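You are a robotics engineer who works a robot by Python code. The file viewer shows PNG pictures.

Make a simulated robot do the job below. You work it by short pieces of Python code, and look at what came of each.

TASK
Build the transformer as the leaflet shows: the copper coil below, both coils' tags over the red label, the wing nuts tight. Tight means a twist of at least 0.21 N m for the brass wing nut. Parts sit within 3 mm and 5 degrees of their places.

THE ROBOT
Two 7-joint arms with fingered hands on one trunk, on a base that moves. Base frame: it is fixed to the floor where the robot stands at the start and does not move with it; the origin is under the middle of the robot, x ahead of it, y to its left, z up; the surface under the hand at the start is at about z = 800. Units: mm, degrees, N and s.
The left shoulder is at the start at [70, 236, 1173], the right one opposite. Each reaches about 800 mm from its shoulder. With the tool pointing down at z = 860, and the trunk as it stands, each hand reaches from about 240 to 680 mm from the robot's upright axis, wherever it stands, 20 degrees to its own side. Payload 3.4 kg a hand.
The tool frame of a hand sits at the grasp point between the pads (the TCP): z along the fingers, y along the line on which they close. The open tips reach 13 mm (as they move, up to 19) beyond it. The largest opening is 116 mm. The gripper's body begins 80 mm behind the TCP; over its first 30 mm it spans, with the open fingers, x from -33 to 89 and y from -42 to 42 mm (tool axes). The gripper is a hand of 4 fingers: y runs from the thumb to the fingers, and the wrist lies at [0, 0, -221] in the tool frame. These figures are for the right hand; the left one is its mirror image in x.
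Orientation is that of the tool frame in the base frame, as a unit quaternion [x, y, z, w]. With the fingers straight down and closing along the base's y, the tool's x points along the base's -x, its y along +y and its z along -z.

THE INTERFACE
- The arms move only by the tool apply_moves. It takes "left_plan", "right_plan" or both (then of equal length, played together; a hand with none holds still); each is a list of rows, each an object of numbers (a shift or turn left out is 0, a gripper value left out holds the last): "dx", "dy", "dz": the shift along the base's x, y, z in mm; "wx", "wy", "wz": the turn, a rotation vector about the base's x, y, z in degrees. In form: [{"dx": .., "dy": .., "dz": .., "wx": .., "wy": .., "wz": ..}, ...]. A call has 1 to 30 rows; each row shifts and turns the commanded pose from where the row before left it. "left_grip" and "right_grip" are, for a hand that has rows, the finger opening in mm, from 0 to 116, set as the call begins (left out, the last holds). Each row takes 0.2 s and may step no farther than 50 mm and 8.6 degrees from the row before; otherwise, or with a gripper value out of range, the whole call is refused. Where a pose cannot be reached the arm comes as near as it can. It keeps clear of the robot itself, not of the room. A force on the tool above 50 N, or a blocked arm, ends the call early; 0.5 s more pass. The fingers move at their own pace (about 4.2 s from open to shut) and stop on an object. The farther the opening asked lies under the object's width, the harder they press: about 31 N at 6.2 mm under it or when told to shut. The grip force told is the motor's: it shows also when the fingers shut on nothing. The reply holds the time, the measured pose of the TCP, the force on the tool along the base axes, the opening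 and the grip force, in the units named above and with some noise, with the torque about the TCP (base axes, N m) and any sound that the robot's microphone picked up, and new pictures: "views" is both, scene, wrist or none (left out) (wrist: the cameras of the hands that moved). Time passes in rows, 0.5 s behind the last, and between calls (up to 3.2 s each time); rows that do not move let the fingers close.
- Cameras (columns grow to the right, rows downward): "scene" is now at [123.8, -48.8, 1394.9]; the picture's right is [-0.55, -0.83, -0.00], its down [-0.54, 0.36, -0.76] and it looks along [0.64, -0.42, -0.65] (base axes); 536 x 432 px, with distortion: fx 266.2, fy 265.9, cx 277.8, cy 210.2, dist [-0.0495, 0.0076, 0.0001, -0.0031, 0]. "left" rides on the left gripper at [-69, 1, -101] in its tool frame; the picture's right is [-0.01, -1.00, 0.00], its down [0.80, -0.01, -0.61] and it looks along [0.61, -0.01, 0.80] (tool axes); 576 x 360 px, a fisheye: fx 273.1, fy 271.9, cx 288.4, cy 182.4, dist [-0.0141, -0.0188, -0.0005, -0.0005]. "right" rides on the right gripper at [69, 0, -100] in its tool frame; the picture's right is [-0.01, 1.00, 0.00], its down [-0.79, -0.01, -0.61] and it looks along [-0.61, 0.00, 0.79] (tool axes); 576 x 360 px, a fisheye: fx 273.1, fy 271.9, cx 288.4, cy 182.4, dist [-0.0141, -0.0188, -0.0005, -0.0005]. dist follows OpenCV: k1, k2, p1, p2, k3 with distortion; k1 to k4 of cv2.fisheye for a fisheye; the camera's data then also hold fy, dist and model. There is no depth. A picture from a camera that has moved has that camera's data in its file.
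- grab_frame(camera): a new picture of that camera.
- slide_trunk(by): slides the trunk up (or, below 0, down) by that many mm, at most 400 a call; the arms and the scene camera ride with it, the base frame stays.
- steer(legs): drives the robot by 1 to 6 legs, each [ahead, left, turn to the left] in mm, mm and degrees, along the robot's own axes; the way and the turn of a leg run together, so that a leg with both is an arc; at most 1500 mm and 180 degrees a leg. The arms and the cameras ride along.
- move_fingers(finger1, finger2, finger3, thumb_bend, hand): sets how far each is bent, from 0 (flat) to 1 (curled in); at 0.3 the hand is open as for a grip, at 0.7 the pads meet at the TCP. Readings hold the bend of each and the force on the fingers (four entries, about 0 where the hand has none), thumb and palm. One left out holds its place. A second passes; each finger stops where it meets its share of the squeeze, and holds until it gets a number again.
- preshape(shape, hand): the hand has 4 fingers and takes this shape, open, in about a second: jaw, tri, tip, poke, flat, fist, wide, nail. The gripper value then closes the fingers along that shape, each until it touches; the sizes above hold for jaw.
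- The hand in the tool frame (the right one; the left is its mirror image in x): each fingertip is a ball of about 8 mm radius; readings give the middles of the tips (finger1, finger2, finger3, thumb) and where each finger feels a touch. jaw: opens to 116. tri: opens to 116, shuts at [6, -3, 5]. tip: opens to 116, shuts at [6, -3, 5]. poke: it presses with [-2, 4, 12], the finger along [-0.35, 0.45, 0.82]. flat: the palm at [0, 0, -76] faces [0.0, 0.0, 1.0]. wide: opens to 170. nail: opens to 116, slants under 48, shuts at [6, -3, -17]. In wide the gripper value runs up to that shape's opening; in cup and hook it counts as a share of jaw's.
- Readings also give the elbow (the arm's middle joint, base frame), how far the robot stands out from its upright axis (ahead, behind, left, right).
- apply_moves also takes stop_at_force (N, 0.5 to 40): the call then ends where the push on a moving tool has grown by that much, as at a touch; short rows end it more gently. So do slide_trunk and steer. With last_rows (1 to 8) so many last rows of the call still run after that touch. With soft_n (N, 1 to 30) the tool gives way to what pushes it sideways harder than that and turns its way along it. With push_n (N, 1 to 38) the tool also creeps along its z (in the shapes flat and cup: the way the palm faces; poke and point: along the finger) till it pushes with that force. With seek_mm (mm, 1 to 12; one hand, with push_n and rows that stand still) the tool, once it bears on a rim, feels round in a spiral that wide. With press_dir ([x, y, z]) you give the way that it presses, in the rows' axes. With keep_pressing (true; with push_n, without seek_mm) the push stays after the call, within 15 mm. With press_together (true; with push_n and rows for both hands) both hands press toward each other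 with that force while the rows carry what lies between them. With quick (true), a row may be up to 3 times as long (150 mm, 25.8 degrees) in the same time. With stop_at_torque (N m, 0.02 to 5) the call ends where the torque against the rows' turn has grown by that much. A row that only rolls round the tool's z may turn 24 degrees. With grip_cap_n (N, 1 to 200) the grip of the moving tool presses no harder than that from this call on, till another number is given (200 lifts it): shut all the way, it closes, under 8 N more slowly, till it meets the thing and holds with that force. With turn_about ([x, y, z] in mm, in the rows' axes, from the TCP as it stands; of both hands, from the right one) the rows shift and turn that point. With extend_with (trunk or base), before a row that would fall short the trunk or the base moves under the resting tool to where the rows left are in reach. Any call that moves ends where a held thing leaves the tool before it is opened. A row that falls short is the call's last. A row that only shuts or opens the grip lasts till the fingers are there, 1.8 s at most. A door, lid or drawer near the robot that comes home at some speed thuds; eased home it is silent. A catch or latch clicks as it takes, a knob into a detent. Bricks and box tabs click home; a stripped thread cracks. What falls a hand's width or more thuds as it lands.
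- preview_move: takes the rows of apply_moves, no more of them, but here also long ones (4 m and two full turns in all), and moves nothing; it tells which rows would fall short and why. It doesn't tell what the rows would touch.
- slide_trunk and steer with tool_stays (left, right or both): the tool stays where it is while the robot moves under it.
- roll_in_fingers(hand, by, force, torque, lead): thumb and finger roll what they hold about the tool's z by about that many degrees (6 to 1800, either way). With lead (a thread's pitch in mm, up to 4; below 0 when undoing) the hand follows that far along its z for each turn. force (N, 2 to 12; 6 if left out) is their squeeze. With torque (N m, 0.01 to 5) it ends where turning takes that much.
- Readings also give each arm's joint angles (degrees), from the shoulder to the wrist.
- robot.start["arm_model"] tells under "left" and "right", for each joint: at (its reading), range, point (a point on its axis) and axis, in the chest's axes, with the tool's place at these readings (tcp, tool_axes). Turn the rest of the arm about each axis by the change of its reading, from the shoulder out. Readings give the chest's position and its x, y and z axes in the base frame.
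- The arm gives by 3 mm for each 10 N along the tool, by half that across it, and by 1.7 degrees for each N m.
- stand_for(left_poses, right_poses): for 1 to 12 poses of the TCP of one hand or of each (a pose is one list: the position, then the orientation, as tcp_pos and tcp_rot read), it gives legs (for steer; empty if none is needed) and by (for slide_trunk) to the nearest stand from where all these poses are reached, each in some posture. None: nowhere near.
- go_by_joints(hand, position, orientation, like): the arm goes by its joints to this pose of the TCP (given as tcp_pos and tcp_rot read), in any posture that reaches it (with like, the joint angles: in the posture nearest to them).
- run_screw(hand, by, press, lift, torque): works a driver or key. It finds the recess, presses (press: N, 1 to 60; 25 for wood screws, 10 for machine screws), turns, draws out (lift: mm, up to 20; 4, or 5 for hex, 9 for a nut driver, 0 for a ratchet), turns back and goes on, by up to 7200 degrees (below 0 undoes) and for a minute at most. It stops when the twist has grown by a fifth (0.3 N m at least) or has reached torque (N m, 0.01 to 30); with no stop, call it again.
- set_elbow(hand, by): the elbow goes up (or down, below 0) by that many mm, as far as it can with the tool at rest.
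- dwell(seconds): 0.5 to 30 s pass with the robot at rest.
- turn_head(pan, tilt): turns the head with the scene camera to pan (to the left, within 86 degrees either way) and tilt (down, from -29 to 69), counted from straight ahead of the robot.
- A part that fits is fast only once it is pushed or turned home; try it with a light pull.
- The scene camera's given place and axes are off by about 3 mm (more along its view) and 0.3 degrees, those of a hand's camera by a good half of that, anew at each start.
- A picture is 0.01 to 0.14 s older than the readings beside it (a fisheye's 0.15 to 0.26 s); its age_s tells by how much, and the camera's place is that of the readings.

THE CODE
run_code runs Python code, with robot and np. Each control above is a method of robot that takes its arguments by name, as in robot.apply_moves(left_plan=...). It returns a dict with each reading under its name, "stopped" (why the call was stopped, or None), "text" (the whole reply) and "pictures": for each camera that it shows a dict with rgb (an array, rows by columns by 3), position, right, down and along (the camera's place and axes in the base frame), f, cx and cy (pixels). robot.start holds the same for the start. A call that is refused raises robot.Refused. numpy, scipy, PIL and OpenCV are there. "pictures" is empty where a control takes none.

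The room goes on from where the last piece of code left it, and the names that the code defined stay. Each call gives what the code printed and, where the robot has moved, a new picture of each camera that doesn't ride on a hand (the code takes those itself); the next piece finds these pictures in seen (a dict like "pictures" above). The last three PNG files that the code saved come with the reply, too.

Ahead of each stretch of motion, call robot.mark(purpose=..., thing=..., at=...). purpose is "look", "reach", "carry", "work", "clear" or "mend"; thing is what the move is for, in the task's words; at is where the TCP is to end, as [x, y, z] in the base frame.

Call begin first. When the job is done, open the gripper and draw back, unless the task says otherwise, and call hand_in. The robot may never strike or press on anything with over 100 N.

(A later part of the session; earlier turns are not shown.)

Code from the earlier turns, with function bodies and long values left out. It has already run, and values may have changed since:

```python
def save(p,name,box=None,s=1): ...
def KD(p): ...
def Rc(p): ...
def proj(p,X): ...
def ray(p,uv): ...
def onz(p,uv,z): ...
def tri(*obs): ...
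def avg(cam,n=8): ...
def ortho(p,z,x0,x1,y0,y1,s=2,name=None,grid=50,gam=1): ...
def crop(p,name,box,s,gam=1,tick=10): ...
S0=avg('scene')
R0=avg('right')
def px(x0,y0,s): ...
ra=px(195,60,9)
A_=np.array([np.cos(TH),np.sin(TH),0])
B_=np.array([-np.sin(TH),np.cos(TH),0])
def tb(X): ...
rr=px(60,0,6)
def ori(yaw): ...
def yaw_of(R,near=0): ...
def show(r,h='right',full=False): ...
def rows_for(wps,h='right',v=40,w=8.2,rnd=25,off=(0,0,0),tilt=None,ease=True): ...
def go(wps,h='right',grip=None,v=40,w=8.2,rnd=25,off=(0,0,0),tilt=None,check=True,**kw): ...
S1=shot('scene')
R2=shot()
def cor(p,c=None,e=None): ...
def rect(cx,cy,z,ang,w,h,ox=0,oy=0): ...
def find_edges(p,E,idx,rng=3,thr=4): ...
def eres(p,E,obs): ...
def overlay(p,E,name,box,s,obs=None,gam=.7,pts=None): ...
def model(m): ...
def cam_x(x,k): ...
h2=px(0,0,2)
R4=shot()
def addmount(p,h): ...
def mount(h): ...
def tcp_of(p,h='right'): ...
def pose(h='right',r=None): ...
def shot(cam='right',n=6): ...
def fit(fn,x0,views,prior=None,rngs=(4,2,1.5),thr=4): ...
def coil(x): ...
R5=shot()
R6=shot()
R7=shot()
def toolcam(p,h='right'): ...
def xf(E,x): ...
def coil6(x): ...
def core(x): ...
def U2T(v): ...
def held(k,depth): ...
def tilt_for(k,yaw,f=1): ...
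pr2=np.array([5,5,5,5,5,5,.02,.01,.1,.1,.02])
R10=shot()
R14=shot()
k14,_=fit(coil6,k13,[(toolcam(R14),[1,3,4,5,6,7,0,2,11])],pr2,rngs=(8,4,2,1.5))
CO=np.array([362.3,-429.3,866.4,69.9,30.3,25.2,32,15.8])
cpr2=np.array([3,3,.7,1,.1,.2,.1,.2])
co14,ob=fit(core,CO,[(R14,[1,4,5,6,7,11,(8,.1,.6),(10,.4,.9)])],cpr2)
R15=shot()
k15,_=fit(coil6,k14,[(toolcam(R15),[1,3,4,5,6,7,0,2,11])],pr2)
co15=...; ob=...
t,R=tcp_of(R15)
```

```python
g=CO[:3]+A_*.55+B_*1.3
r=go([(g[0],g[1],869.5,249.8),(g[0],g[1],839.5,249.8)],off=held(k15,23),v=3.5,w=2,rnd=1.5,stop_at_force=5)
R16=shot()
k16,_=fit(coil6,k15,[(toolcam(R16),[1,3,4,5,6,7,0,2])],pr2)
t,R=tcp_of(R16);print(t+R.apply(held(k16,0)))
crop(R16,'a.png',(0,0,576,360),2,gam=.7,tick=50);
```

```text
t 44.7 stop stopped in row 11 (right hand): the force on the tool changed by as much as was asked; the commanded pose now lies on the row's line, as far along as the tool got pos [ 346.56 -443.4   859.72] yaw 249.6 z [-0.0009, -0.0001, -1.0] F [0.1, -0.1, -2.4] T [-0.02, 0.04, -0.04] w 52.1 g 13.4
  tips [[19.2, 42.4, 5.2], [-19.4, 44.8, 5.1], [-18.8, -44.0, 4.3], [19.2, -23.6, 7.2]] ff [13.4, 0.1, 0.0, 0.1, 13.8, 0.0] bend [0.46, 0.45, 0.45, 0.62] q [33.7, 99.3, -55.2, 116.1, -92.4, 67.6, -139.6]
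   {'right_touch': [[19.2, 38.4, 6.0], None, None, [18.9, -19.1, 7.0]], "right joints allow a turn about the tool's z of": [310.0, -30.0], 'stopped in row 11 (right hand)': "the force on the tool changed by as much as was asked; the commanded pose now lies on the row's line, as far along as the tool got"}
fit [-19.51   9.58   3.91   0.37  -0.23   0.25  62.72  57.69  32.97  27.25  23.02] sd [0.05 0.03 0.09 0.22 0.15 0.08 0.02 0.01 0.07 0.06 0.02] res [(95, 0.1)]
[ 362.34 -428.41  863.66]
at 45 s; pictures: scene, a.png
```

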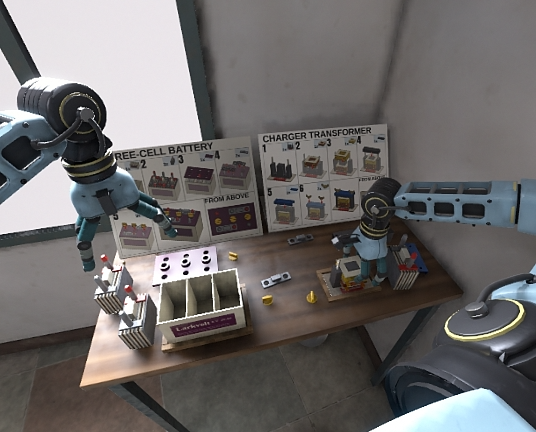

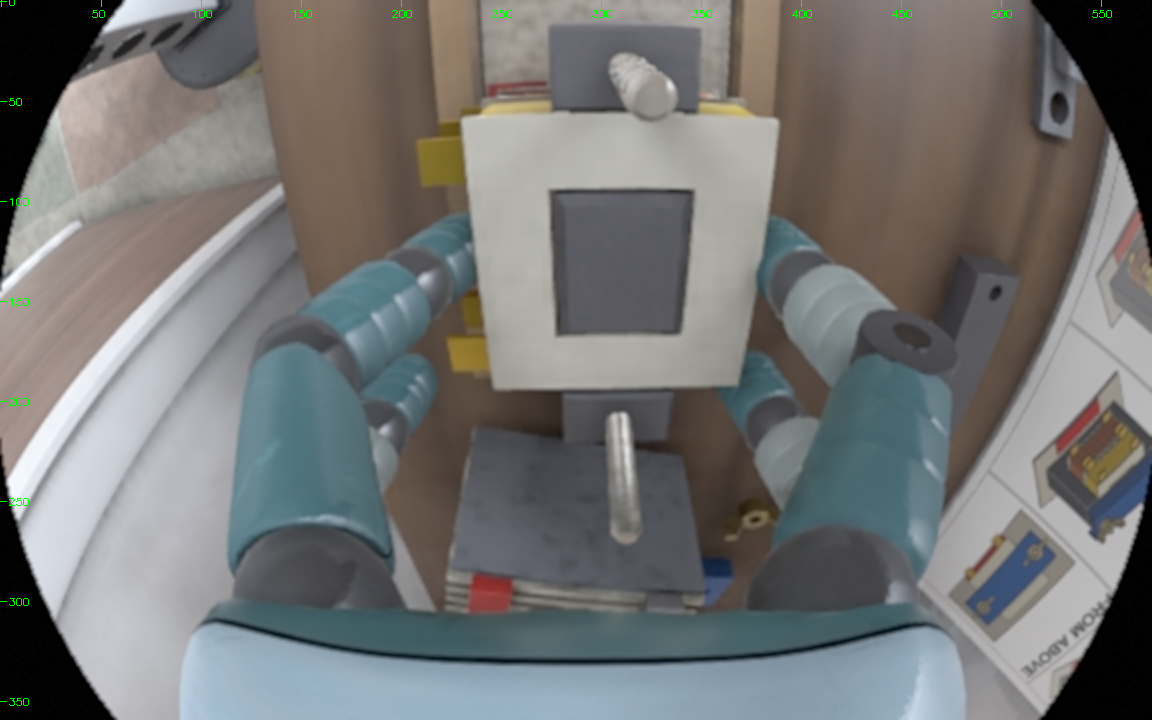

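```python
print('h1',tri((cor(R2),h2(902,55)),(cor(R4),h2(897,146)),(cor(R5),h2(917,204)),(cor(R7),h2(232,102)),(cor(R14),h2(911,219)),(cor(R16),h2(996,293)),(cor(R10),h2(103,180))))
print('h2',tri((cor(R2),h2(1053,101)),(cor(R4),h2(1034,248)),(cor(R5),h2(1051,329)),(cor(R0),rr(700,1062))))
def bar(x): return rect(*x[:6])+rect(x[0],x[1],x[6],*x[3:6])
b0=np.array([481,-549,813,70,95,25,798])
for p in (R2,R4,R5): print([onz(cor(p),h2(*u),813) for u in {id(R2):[(902,55),(1053,101)],id(R4):[(897,146),(1034,248)],id(R5):[(917,204),(1051,329)]}[id(p)]])
crop(R16,'a.png',(260,0,370,290),4,gam=.8)
overlay(cor(R5),bar(b0),'b.png',(410,50,550,200),7)
crop(R14,'c.png',(450,60,576,330),4,gam=.8);
```

```text
h1 (array([ 495.97, -510.01,  813.49]), [array([-0.1, -0.1]), array([-0.9,  0.9]), array([-1.4, -2.8]), array([-0.6,  1.1]), array([-0.8,  2. ]), array([-0.7,  0. ]), array([-1. ,  0.7])])
h2 (array([ 468.36, -586.63,  813.08]), [array([0.6, 0.4]), array([-1.3,  1.5]), array([-1.4, -2.3]), array([-0.7,  1. ])])
[array([ 495.75, -510.34,  813.  ]), array([ 468.73, -585.98,  813.  ])]
[array([ 496.52, -510.87,  813.  ]), array([ 469.74, -587.78,  813.  ])]
[array([ 494.62, -511.73,  813.  ]), array([ 466.81, -589.84,  813.  ])]
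at 45 s; pictures: a.png, b.png, c.png
```

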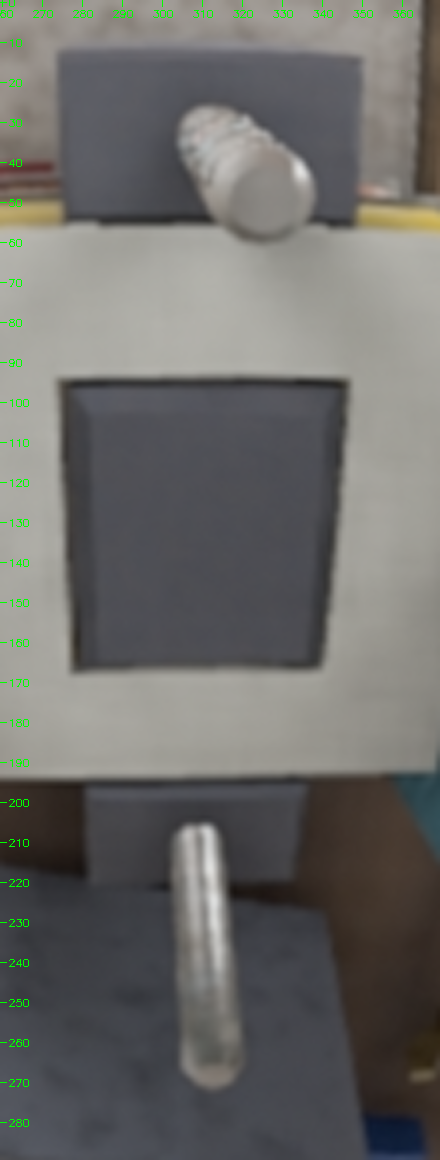

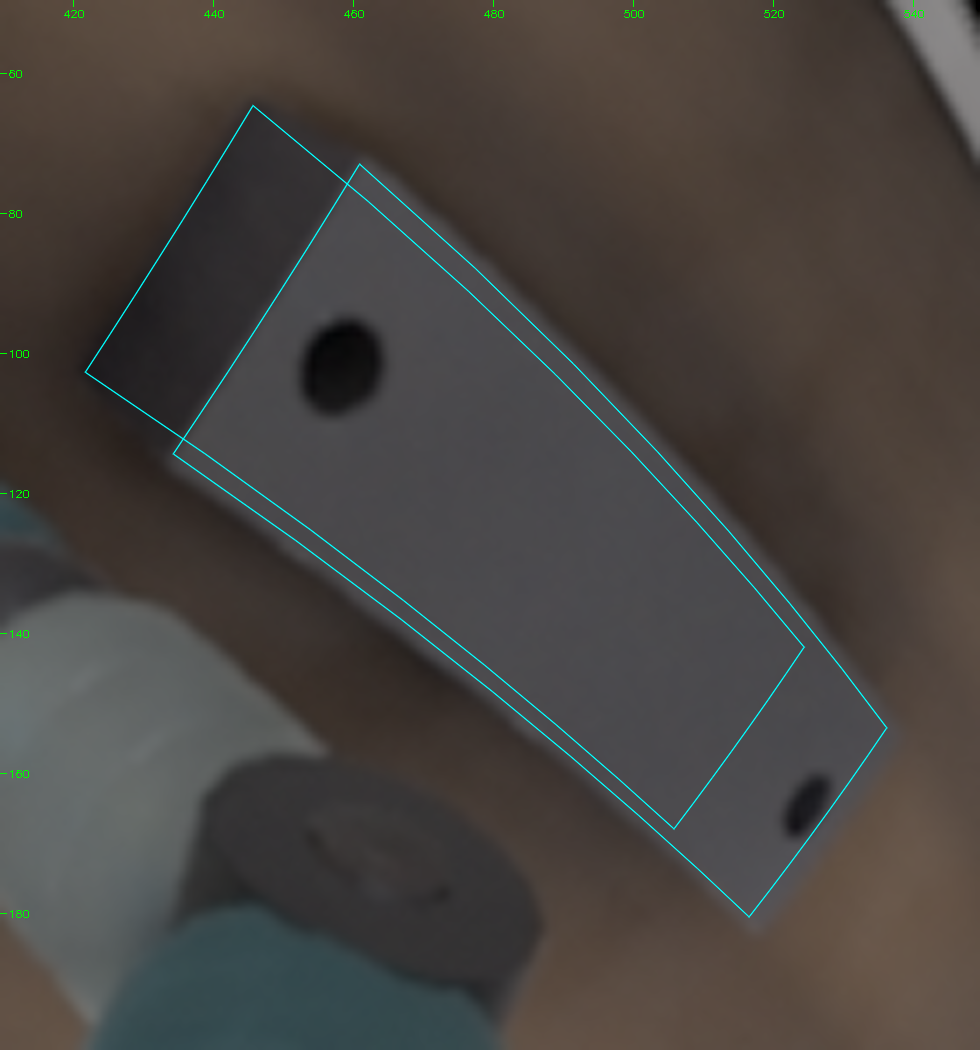

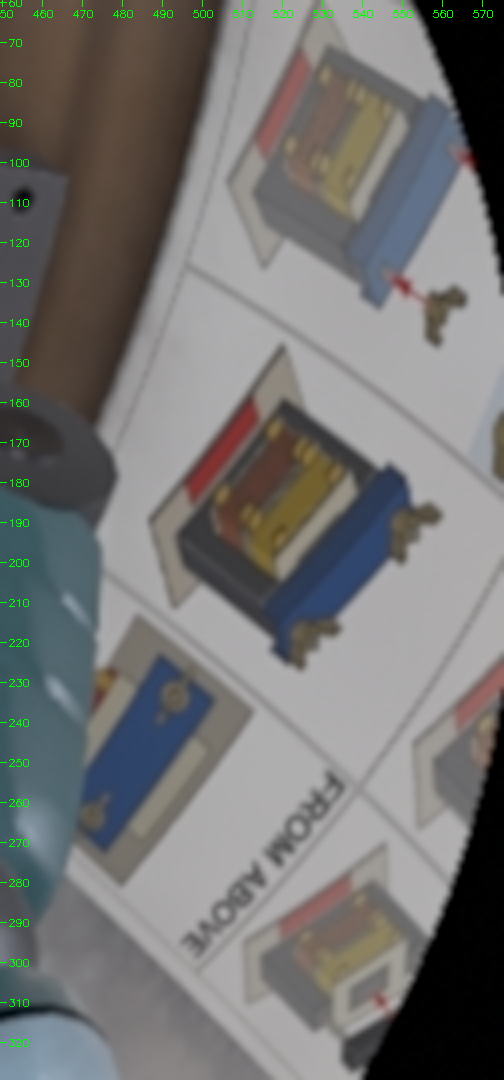

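```python
print('leaflet',tb(onz(cor(S0),px(255,120,9)(125,1012),798)),tb(onz(cor(S0),px(255,120,9)(1212,858),798)))
t,R=pose()
wp=[(t[0]+2,t[1]-1,932,249.6),(440,-505,915,250),(482.2,-548.4,880,250.2),(482.2,-548.4,850,250.2)]
print(robot.preview_move(right_plan=rows_for(wp+[(482.2,-548.4,813,250.2)]))['text'])
```

```text
leaflet [ 716.07 -110.28  798.  ] [ 701.29 -531.88  798.  ]
every row is in reach
right fingertips at the last pose, as now bent (base frame): [[531.0, -544.0, 807.0], [519.0, -580.0, 808.0], [436.0, -551.0, 808.0], [468.0, -522.0, 806.0]]
at 45 s; pictures: scene
```

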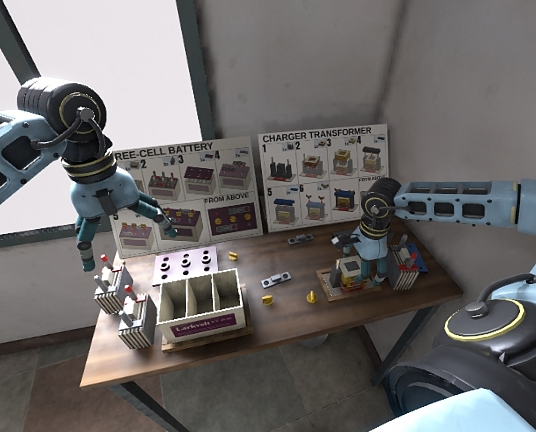

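```python
robot.mark(purpose='clear',thing='yellow coil',at=[347,-443.5,860])
show(robot.apply_moves(right_plan=[{}],right_grip=86))
robot.mark(purpose='reach',thing='grey core bar',at=[482.2,-548.4,813])
t,R=pose()
r=go([(t[0]+3,t[1]-1,936,249.6),(440,-505,922,250),(480,-547.5,890,250.2),(480,-547.5,862,250.2)],v=38,rnd=20)
R17=shot()
b17,ob=fit(bar,[482.2,-548.4,813.3,70.2,96,25.5,798],[(R17,range(4))],np.array([5,5,1,3,2,1,.1]),thr=2)
overlay(cor(R17),bar(b17)[:4],'a.png',(0,0,576,360),2,ob[0]);
```

```text
t 46.1 stop None pos [ 347.01 -441.93  859.69] yaw 249.7 z [0.0009, 0.0005, -1.0] F [-0.4, -0.2, 0.6] T [-0.01, 0.02, -0.02] w 86.9 g 0.0
  tips [[19.4, 54.5, 5.3], [-18.9, 52.0, 4.8], [-18.8, -50.1, 4.9], [17.7, -51.2, 4.5]] ff [0.1, 0.0, 0.0, 0.0, 0.0, 0.1] bend [0.38, 0.4, 0.4, 0.4] q [33.7, 99.3, -55.3, 116.4, -92.5, 67.4, -139.4]
   {'left_mean force': [0.11, 0.03, -0.21], 'right_mean force': [0.02, -0.36, -0.38], "right joints allow a turn about the tool's z of": [310.0, -30.0]}
t 48.6 stop None pos [ 479.81 -547.79  862.53] yaw 250.2 z [0.0, -0.0029, -1.0] F [0.1, -0.5, 0.4] T [0.01, -0.01, -0.03] w 86.1 g 0.1
  tips [[19.3, 49.8, 4.6], [-19.3, 51.0, 4.6], [-18.8, -50.1, 4.9], [17.7, -51.2, 4.5]] ff [0.0, 0.0, 0.0, 0.0, 0.0, 0.0] bend [0.4, 0.4, 0.4, 0.4] q [47.5, 65.5, -43.2, 64.4, -107.9, 88.9, -168.0]
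   {"right joints allow a turn about the tool's z of": [350.0, 0.0]}
fit [ 482.45 -546.76  813.28   70.01   95.52   26.03  798.  ] sd [0.14 0.4  0.94 0.1  0.61 0.18 0.1 ] res [(48, 0.1)]
at 49 s; pictures: scene, a.png
```

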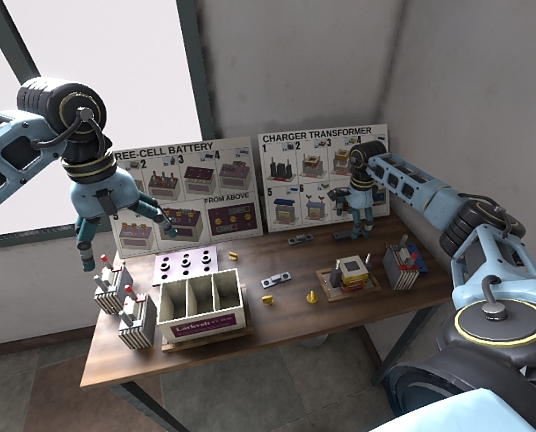

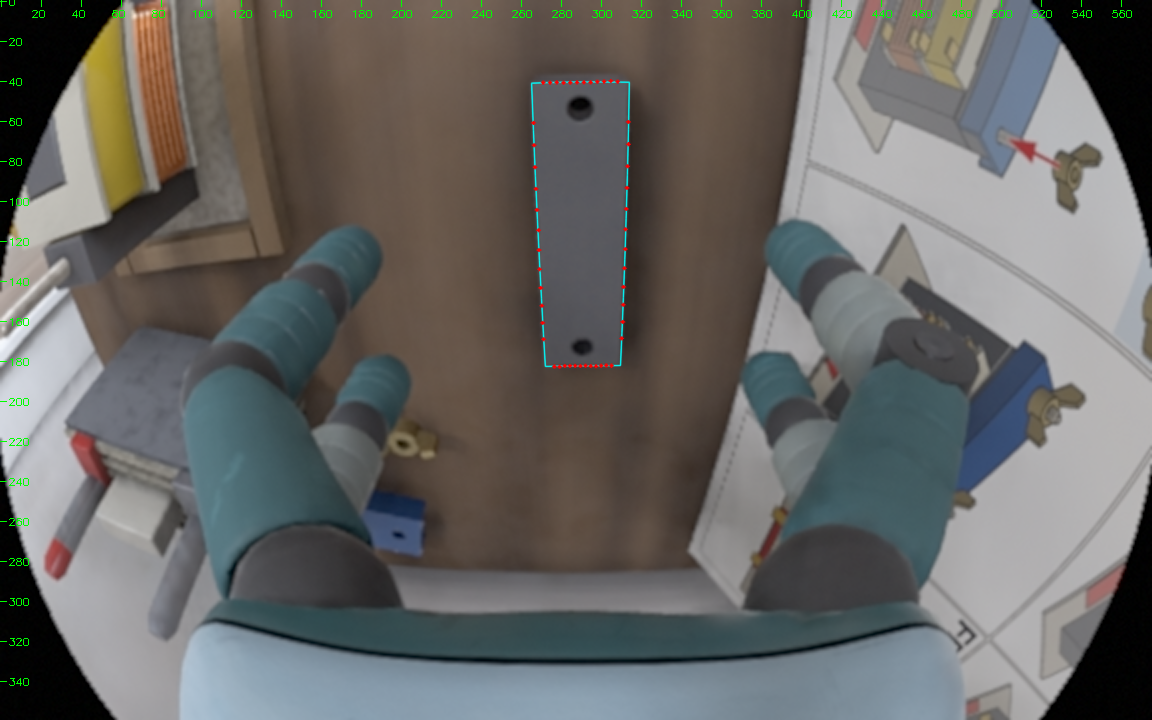

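```python
r=go([(482.4,-547,813.5,250)],v=6,grip=42,stop_at_force=5)
R18=shot()
b18,ob=fit(bar,b17,[(R18,[1,3,0,2])],np.array([5,5,1,3,.2,.2,.1]),thr=2)
t,R=tcp_of(R18);e=R.inv().apply(b18[:3]-t);print(e)
if t[2]<815.5 and abs(e[0])<4 and abs(e[1])<2.5 and len(ob[0])>36:
    show(robot.apply_moves(right_plan=[{}],right_grip=17))
R19=shot()
crop(R19,'a.png',(0,0,576,360),2,gam=.7,tick=50);
```

```text
t 51.3 stop None pos [ 483.26 -547.85  813.2 ] yaw 250.3 z [0.0023, 0.0044, -1.0] F [0.2, 0.7, 1.4] T [-0.07, -0.02, 0.04] w 42.1 g 0.0
  tips [[19.1, 29.7, 4.7], [-19.3, 28.7, 5.2], [-18.9, -28.2, 4.9], [18.3, -30.4, 4.7]] ff [0.0, 0.8, 0.4, 0.0, 0.0, 0.0] bend [0.55, 0.56, 0.56, 0.55] q [45.2, 61.4, -44.8, 58.3, -108.8, 82.9, -170.3]
   {'right_touch': [None, [-20.1, 32.3, 13.9], None, None], "right joints allow a turn about the tool's z of": [350.0, 0.0]}
fit [ 481.93 -546.78  814.25   70.14   95.58   25.91  798.  ] sd [0.07 0.15 0.24 0.08 0.21 0.08 0.1 ] res [(48, 0.11)]
[ 0.5  -1.61 -1.  ]
t 52.3 stop None pos [ 482.88 -548.78  811.92] yaw 250.3 z [0.0003, 0.0025, -1.0] F [0.7, 0.0, 1.2] T [-0.06, -0.04, -0.03] w 25.2 g 31.1
  tips [[19.2, 18.6, 4.2], [-18.7, 18.3, 3.8], [-19.0, -17.7, 2.7], [18.1, -17.2, 3.0]] ff [26.8, 27.5, 26.2, 0.1, 26.4, 0.0] bend [0.63, 0.64, 0.64, 0.62] q [45.1, 61.4, -44.8, 58.4, -108.9, 82.8, -170.3]
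   {'left_mean force': [-0.06, -0.09, 0.2], 'right_mean force': [0.21, -0.05, 0.65], 'right_touch': [[19.1, 12.6, 3.9], [-19.5, 13.4, 3.2], [-17.8, -12.9, 3.8], [17.5, -12.6, 2.7]], "right joints allow a turn about the tool's z of": [350.0, 0.0]}
at 52 s; pictures: scene, a.png
```

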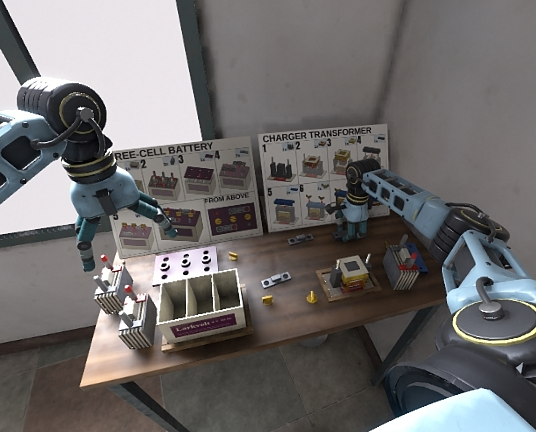

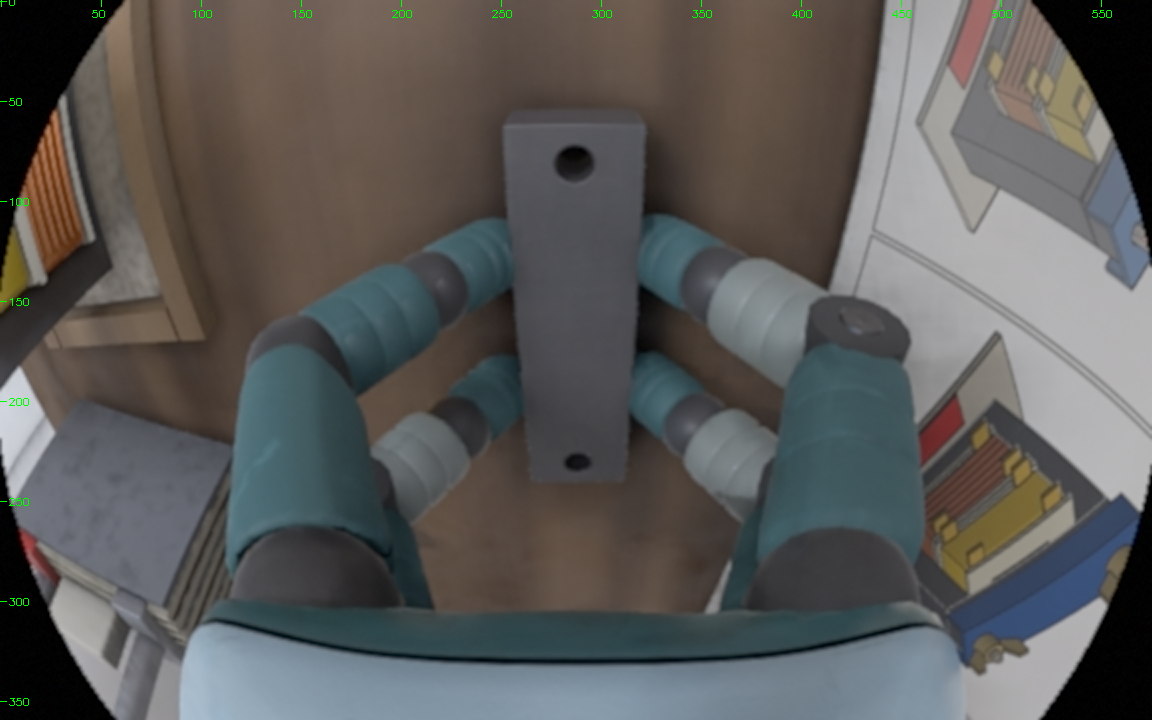

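```python
def circ(c,r,n=12):
    a=np.linspace(0,2*np.pi,n+1); k=1/np.cos(np.pi/n)
    Pn=[np.array(c,float)+k*r*np.array([np.cos(t),np.sin(t),0]) for t in a]
    return [(Pn[i],Pn[i+1]) for i in range(n)]
def cidx(i0,n=12,sel=None): return [(i0+i,.4,.6) for i in (range(n) if sel is None else sel)]
def bar6(x):
    L,W,D,r=x[6:10]
    return xf(rect(0,0,0,0,L,W)+circ([-D/2,0,0],r)+circ([D/2,0,0],r),x)
KB=np.array([0,0,1.5,0,0,0,95.6,25.9,80,3.3]);prb=np.array([5,5,5,.5,2,5,.3,.1,.05,.5])
kb,ob=fit(bar6,KB,[(toolcam(R19),[0,1,2,3]+cidx(4)+cidx(16))],prb,thr=2)
robot.mark(purpose='carry',thing='grey core bar',at=[362.5,-428.5,880])
t,R=pose();g=np.array([362.5,-428.5,0])+A_*32
r=go([(t[0]-2,t[1]+1,860,250),(430,-475,922,250),(g[0],g[1],922,249.9)],v=35)
R20=shot()
kb,ob=fit(bar6,kb,[(toolcam(R20),[0,1,2,3]+cidx(4)+cidx(16))],prb,thr=2)
overlay(cor(toolcam(R20)),bar6(kb),'a.png',(120,0,400,280),4,ob[0]);
```

```text
fit [-0.25  0.34  1.94 -0.15  0.27 -0.38 95.89 25.91 79.99  3.58] sd [0.14 0.02 0.3  0.4  0.24 0.04 0.11 0.08 0.05 0.02] res [(120, 0.11)]
t 54.3 stop None pos [ 393.16 -438.71  923.75] yaw 249.6 z [0.0016, 0.0017, -1.0] F [0.7, -0.2, -2.8] T [-0.01, 0.01, -0.03] w 25.3 g 31.0
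  tips [[19.2, 18.6, 4.2], [-18.7, 18.3, 3.8], [-19.0, -17.7, 2.7], [18.1, -17.2, 3.0]] ff [26.7, 26.4, 26.3, 0.0, 26.8, 0.0] bend [0.63, 0.64, 0.64, 0.62] q [36.3, 91.1, -41.5, 110.1, -91.1, 84.5, -140.1]
   {'right_touch': [[19.7, 13.3, 4.1], [-18.9, 12.8, 4.3], [-19.1, -13.7, 3.9], [17.3, -11.8, 2.4]], "right joints allow a turn about the tool's z of": [310.0, -30.0]}
fit [-0.18  0.54  1.88 -0.6   0.43 -0.4  95.44 25.75 80.01  3.6 ] sd [0.19 0.03 0.41 0.5  0.32 0.04 0.14 0.13 0.05 0.02] res [(119, 0.2)]
at 54 s; pictures: scene, a.png
```

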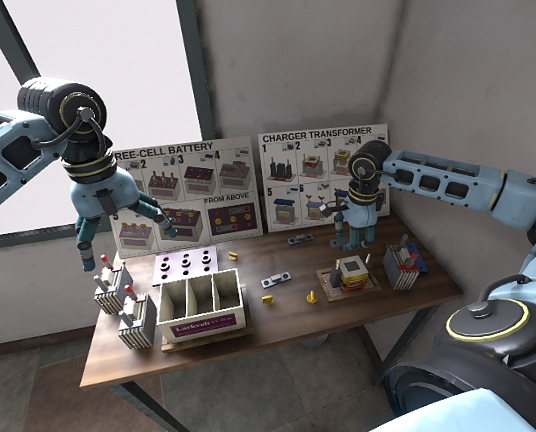

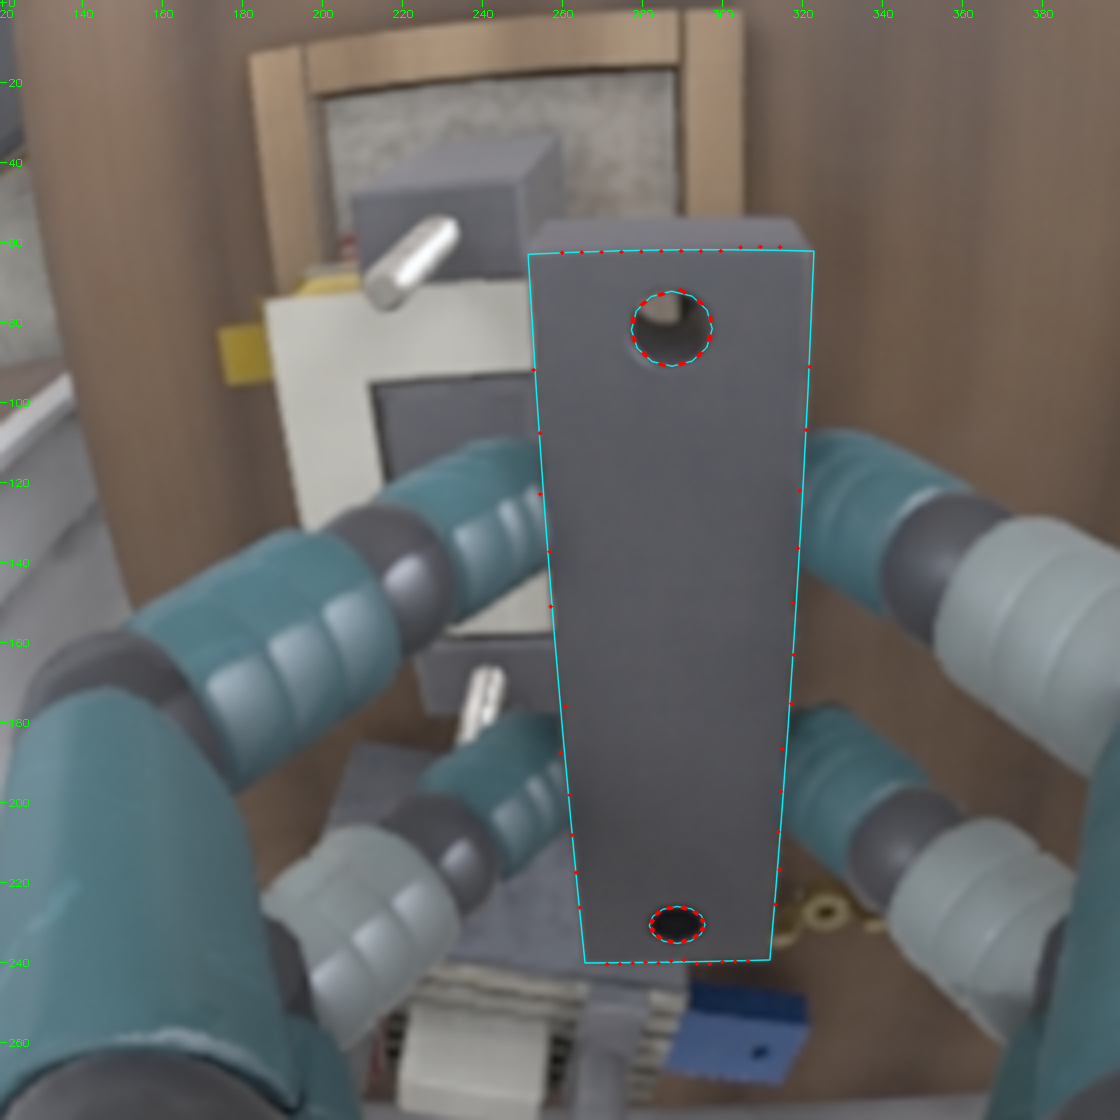

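```python
def studs(x):
    # x,y,zbase,ang,D,H,r
    a=np.radians(x[3]);u=np.array([np.cos(a),np.sin(a),0]);c=np.array(x[:3])
    return circ(c+u*x[4]/2,x[6])+circ(c+u*x[4]/2+[0,0,x[5]],x[6])+circ(c-u*x[4]/2,x[6])+circ(c-u*x[4]/2+[0,0,x[5]],x[6])
def coilw(x): return rect(*x[:4],62.7,57.7)+rect(*x[:4],33,27.2)
y20,ob=fit(coilw,[362.4,-428.4,863.7,69.8],[(R20,[(0,.05,.55),(3,.45,.95),(1,.35,.55),(7,.1,.9),(4,.1,.6)])])
co20,ob2=fit(core,np.array([362.6,-428.3,865.5,69.9,30.3,25.6,32,15.8]),[(R20,[4,5,7,6,8,(9,.05,.35),(11,.3,.9)])],np.array([3,3,1,2,.1,.2,.2,.3]),rngs=(2.5,2,1.5),thr=2)
st=np.array([*co20[:4],80,33,2.5])
overlay(cor(R20),core(co20)[4:]+coilw(y20)+studs(st),'a.png',(170,20,290,200),6,ob[0]+ob2[0]);
print(tri((cor(R20),(216.3,72)),(cor(R16),(325.5,47)),(cor(R15),(316.5,30)),(cor(R10),(288.5,22.5)))[0] if 0 else tri((cor(R20),(216.3,72)),(cor(R16),(325.5,47)),(cor(R15),(316.5,30)),(cor(R0),ra(814,858))))
co16,ob2=fit(core,co20,[(R16,[4,7,6,8,10,(9,.05,.3),(9,.7,.95),11])],np.array([3,3,1,2,.1,.2,.2,.3]),rngs=(3,2,1.5),thr=2)
overlay(cor(R16),core(co16)[4:]+studs(np.array([*co16[:4],80,33,2.5])),'b.png',(240,0,380,290),4,ob2[0]);
```

```text
fit [ 361.94 -427.16  864.05   69.85] sd [0.17 0.08 0.35 0.22] res [(53, 0.1)]
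fit [ 361.45 -427.66  865.03   69.57   30.3    24.68   32.14   15.28] sd [0.32 0.29 0.9  0.1  0.1  0.18 0.19 0.15] res [(52, 0.21)]
(array([ 376.37, -391.3 ,  897.92]), [array([1.5, 0.5]), array([0.4, 0.6]), array([-2.4,  0.2]), array([0.4, 0.2])])
fit [ 362.42 -428.26  865.39   69.68   30.3    25.57   30.28   17.08] sd [0.11 0.55 1.07 0.04 0.1  0.29 0.35 0.22] res [(77, 0.13)]
at 54 s; pictures: a.png, b.png
```

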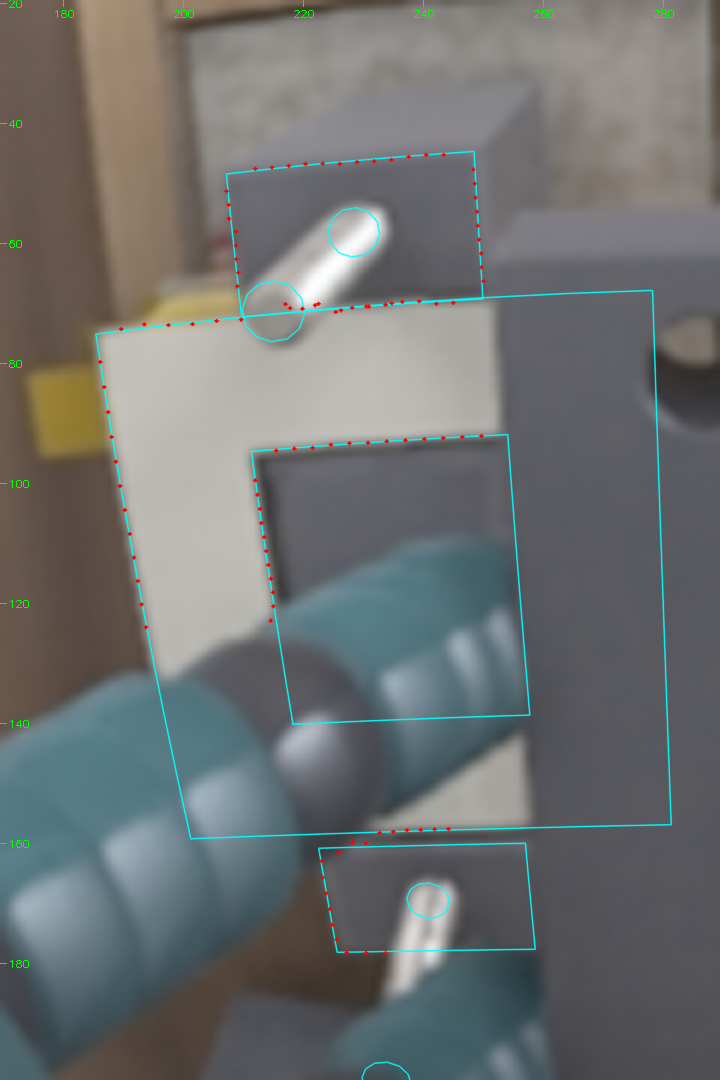

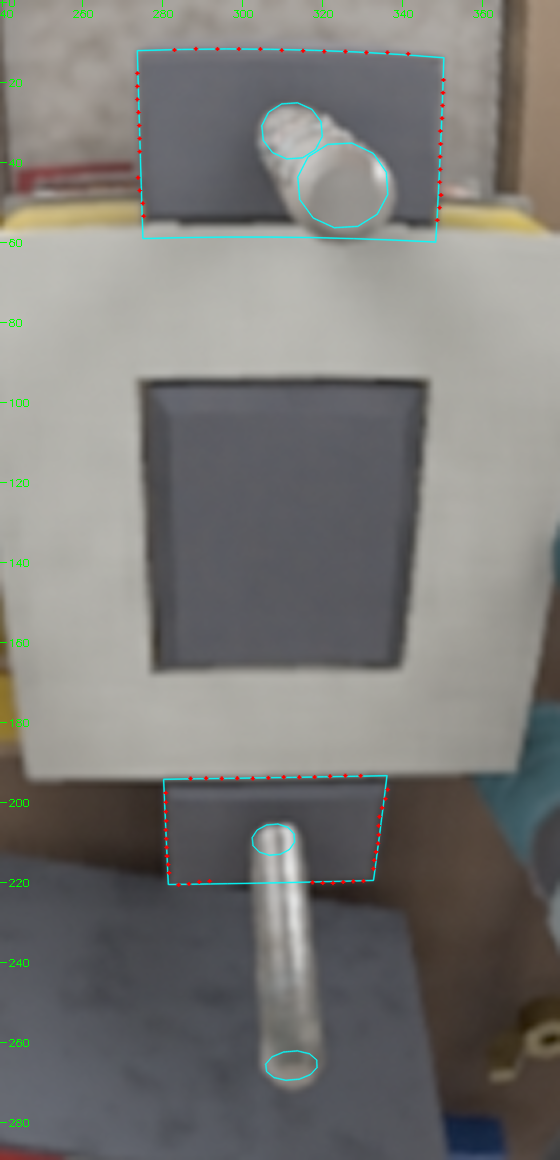

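```python
kb[3]=0
r=go([(361.9,-427.5,903,250.15)],off=held(kb,15),v=12)
R21=shot()
kb2,ob=fit(bar6,kb,[(toolcam(R21),[0,1,2,3]+cidx(4)+cidx(16))],prb,thr=2)
y21,ob=fit(coilw,y20,[(R21,[(0,.05,.4),(2,.6,.95),(3,.03,.14),(3,.86,.97)])],np.array([5,5,.7,3]))
overlay(cor(R21),coilw(y21),'a.png',(190,0,390,200),5,ob[0]);
t,R=tcp_of(R21);print(t+R.apply(held(kb,15)),tb(t+R.apply(held(kb,15))-y21[:3]),yaw_of(R,250)+kb2[5]-180-y21[3])
```

```text
t 55.6 stop None pos [ 359.54 -426.36  915.77] yaw 250.1 z [-0.0002, 0.0032, -1.0] F [0.2, 0.2, -2.4] T [0.01, 0.0, -0.01] w 25.3 g 30.6
  tips [[19.2, 18.6, 4.2], [-18.7, 18.3, 3.8], [-19.0, -17.7, 2.7], [18.1, -17.2, 3.0]] ff [26.7, 26.5, 26.2, 0.0, 26.9, 0.0] bend [0.63, 0.64, 0.64, 0.62] q [34.4, 99.5, -45.1, 118.3, -87.9, 77.0, -138.2]
   {'right_touch': [[19.1, 12.8, 4.3], [-19.6, 12.5, 4.1], [-18.5, -13.5, 4.3], [17.3, -12.9, 2.2]], "right joints allow a turn about the tool's z of": [310.0, -30.0]}
fit [-0.39  0.52  2.37 -1.48  0.9  -0.37 95.47 25.55 80.01  3.58] sd [0.19 0.03 0.42 0.63 0.33 0.04 0.12 0.14 0.05 0.03] res [(119, 0.19)]
fit [ 361.89 -427.56  862.97   69.78] sd [0.07 0.12 0.22 0.2 ] res [(31, 0.09)]
[ 360.19 -426.21  902.68] [-2.06  0.67 39.72] -0.005300933976769784
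at 56 s; pictures: scene, a.png
```

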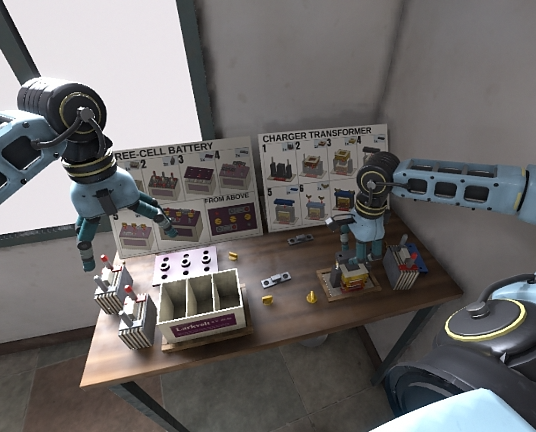

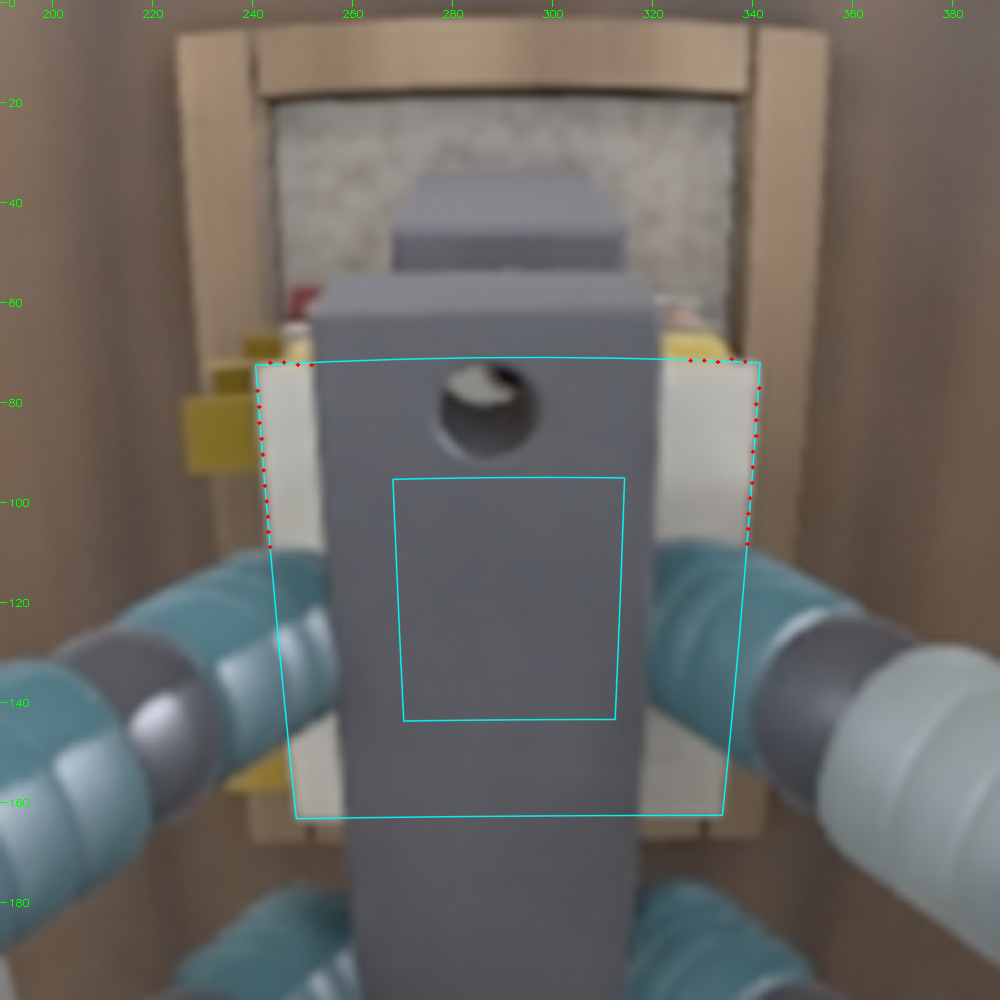

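```python
d=A_*1.85-B_*.65
r=robot.apply_moves(right_plan=[dict(dx=d[0],dy=d[1],dz=-.5),dict(dz=-1.5),dict(dz=-2),dict(dz=-2),dict(dz=-3)]+[dict(dz=-5)]*5+[dict(dz=-2)]*3,stop_at_force=6);show(r)
R22=shot()
crop(R22,'a.png',(0,0,576,360),2,gam=.7,tick=50);
```

```text
t 59.0 stop stopped in row 13 (right hand): the force on the tool changed by as much as was asked; the commanded pose now lies on the row's line, as far along as the tool got pos [ 362.15 -429.22  880.34] yaw 250.3 z [-0.0002, 0.0011, -1.0] F [-0.9, 1.1, 0.2] T [-0.07, -0.01, -0.02] w 25.6 g 31.4
  tips [[19.4, 18.0, 2.8], [-18.5, 17.5, 3.5], [-19.3, -18.6, 3.7], [18.1, -17.2, 3.0]] ff [27.8, 28.1, 28.8, 0.1, 28.0, 0.0] bend [0.64, 0.64, 0.64, 0.61] q [31.3, 96.5, -47.6, 116.2, -92.2, 72.9, -137.8]
   {'right_touch': [[18.4, 12.8, 3.0], [-19.1, 13.8, 2.4], [-19.4, -13.3, 3.2], [17.7, -12.4, 2.8]], "right joints allow a turn about the tool's z of": [310.0, -30.0], 'stopped in row 13 (right hand)': "the force on the tool changed by as much as was asked; the commanded pose now lies on the row's line, as far along as the tool got"}
at 59 s; pictures: scene, a.png
```

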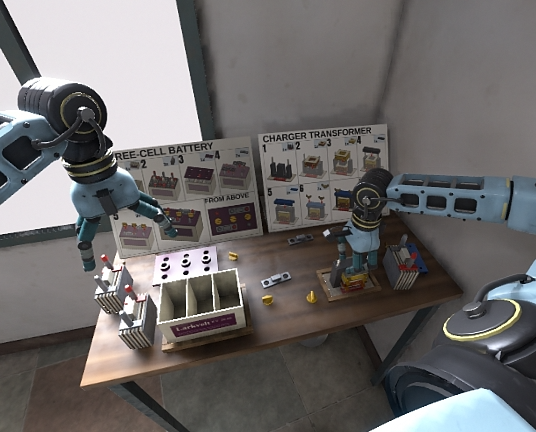

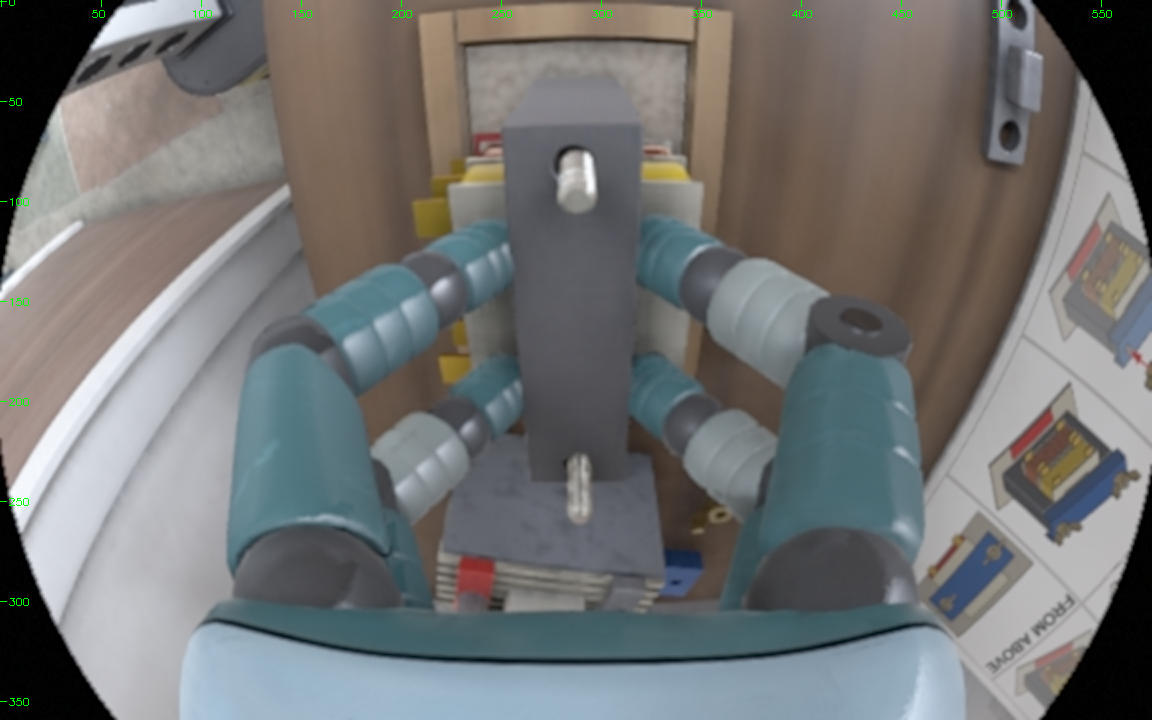

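```python
def ontoolx(p,uv,x):
    q=cor(toolcam(p));d=ray(q,uv);X=q['position']+d*(-x-q['position'][0])/d[0];return U2T(X)
for n,p,uv in [('25',R22,(862,320)),('51',R6,(905,338)),('76',R2,(927,343)),('116',R0,(921,340))]:
    print(n,ontoolx(p,h2(*uv),28))
for n,p,uv in [('25',R22,(908,345)),('51',R6,(955,360)),('76',R2,(972,365)),('116',R0,(965,365))]:
    print('outer',n,ontoolx(p,h2(*uv),26))
for n,p,uv in [('25',R22,(720,285)),('51',R6,(778,283)),('76',R2,(815,285)),('116',R0,(865,278))]:
    print('2nd joint',n,ontoolx(p,h2(*uv),19))
print('strap h far',tri((cor(R0),rr(360,688)),(cor(R4),h2(1027,467)),(cor(R14),h2(684,502)),(cor(R17),h2(398,534)),(cor(R20),px(120,0,4)(759,1052)),(cor(S1),px(320,180,9)(812,597))))
print('strap h near',tri((cor(R0),rr(438,434)),(cor(S1),px(320,180,9)(908,792))))
print('nut',tri((cor(R2),h2(1074,269)),(cor(R4),h2(989,416)),(cor(R14),h2(724,426)),(cor(R17),h2(402,443)),(cor(R20),px(120,0,4)(827,912)),(cor(R16),h2(756,520))))
print('greypost',tri((cor(R2),h2(1117,541)),(cor(R14),h2(640,585)),(cor(R17),h2(162,626)),(cor(S1),px(320,180,9)(768,503))))
print('redpost',tri((cor(R2),h2(1033,620)),(cor(R14),h2(487,568)),(cor(R17),h2(56,565)),(cor(R0),rr(537,538))))
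crop(R17,'a.png',(10,150,230,330),5,gam=.6)
crop(R2,'b.png',(460,100,576,320),5,gam=.6)
crop(R5,'c.png',(450,220,530,310),10,gam=.6);
```

```text
25 [ 28.    44.22 -37.2 ]
51 [ 28.    49.94 -42.  ]
76 [ 28.    53.64 -43.28]
116 [ 28.    52.88 -42.5 ]
outer 25 [ 26.    51.89 -41.  ]
outer 51 [ 26.    59.51 -45.01]
outer 76 [ 26.    62.53 -46.37]
outer 116 [ 26.    60.9  -46.34]
2nd joint 25 [ 19.    28.12 -10.96]
2nd joint 51 [19.   40.61 -9.68]
2nd joint 76 [ 19.    48.78 -10.06]
2nd joint 116 [19.   63.03 -5.96]
strap h far (array([ 339.95, -663.96,  810.76]), [array([-0. ,  0.8]), array([-2.6,  0. ]), array([-1.2,  0.4]), array([0.8, 1.2]), array([2. , 0.5]), array([0.1, 0.2])])
strap h near (array([ 271.5 , -614.59,  817.06]), [array([0.2, 0.5]), array([0.2, 0.1])])
nut (array([ 377.88, -610.08,  806.56]), [array([-0.5, -0.2]), array([-1.8,  0.9]), array([-0.6,  0.4]), array([0.7, 1.5]), array([1.5, 0.7]), array([ 0.4, -1. ])])
greypost (array([ 328.7 , -568.11,  919.92]), [array([-0.1, -0.8]), array([-0.6, -0.2]), array([0.1, 2.4]), array([-0.3,  0.2])])
redpost (array([ 276.59, -535.96,  917.8 ]), [array([-0.5, -1.1]), array([-2. , -1.4]), array([-0.2,  1.6]), array([-0.9,  1.3])])
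at 59 s; pictures: a.png, b.png, c.png
```

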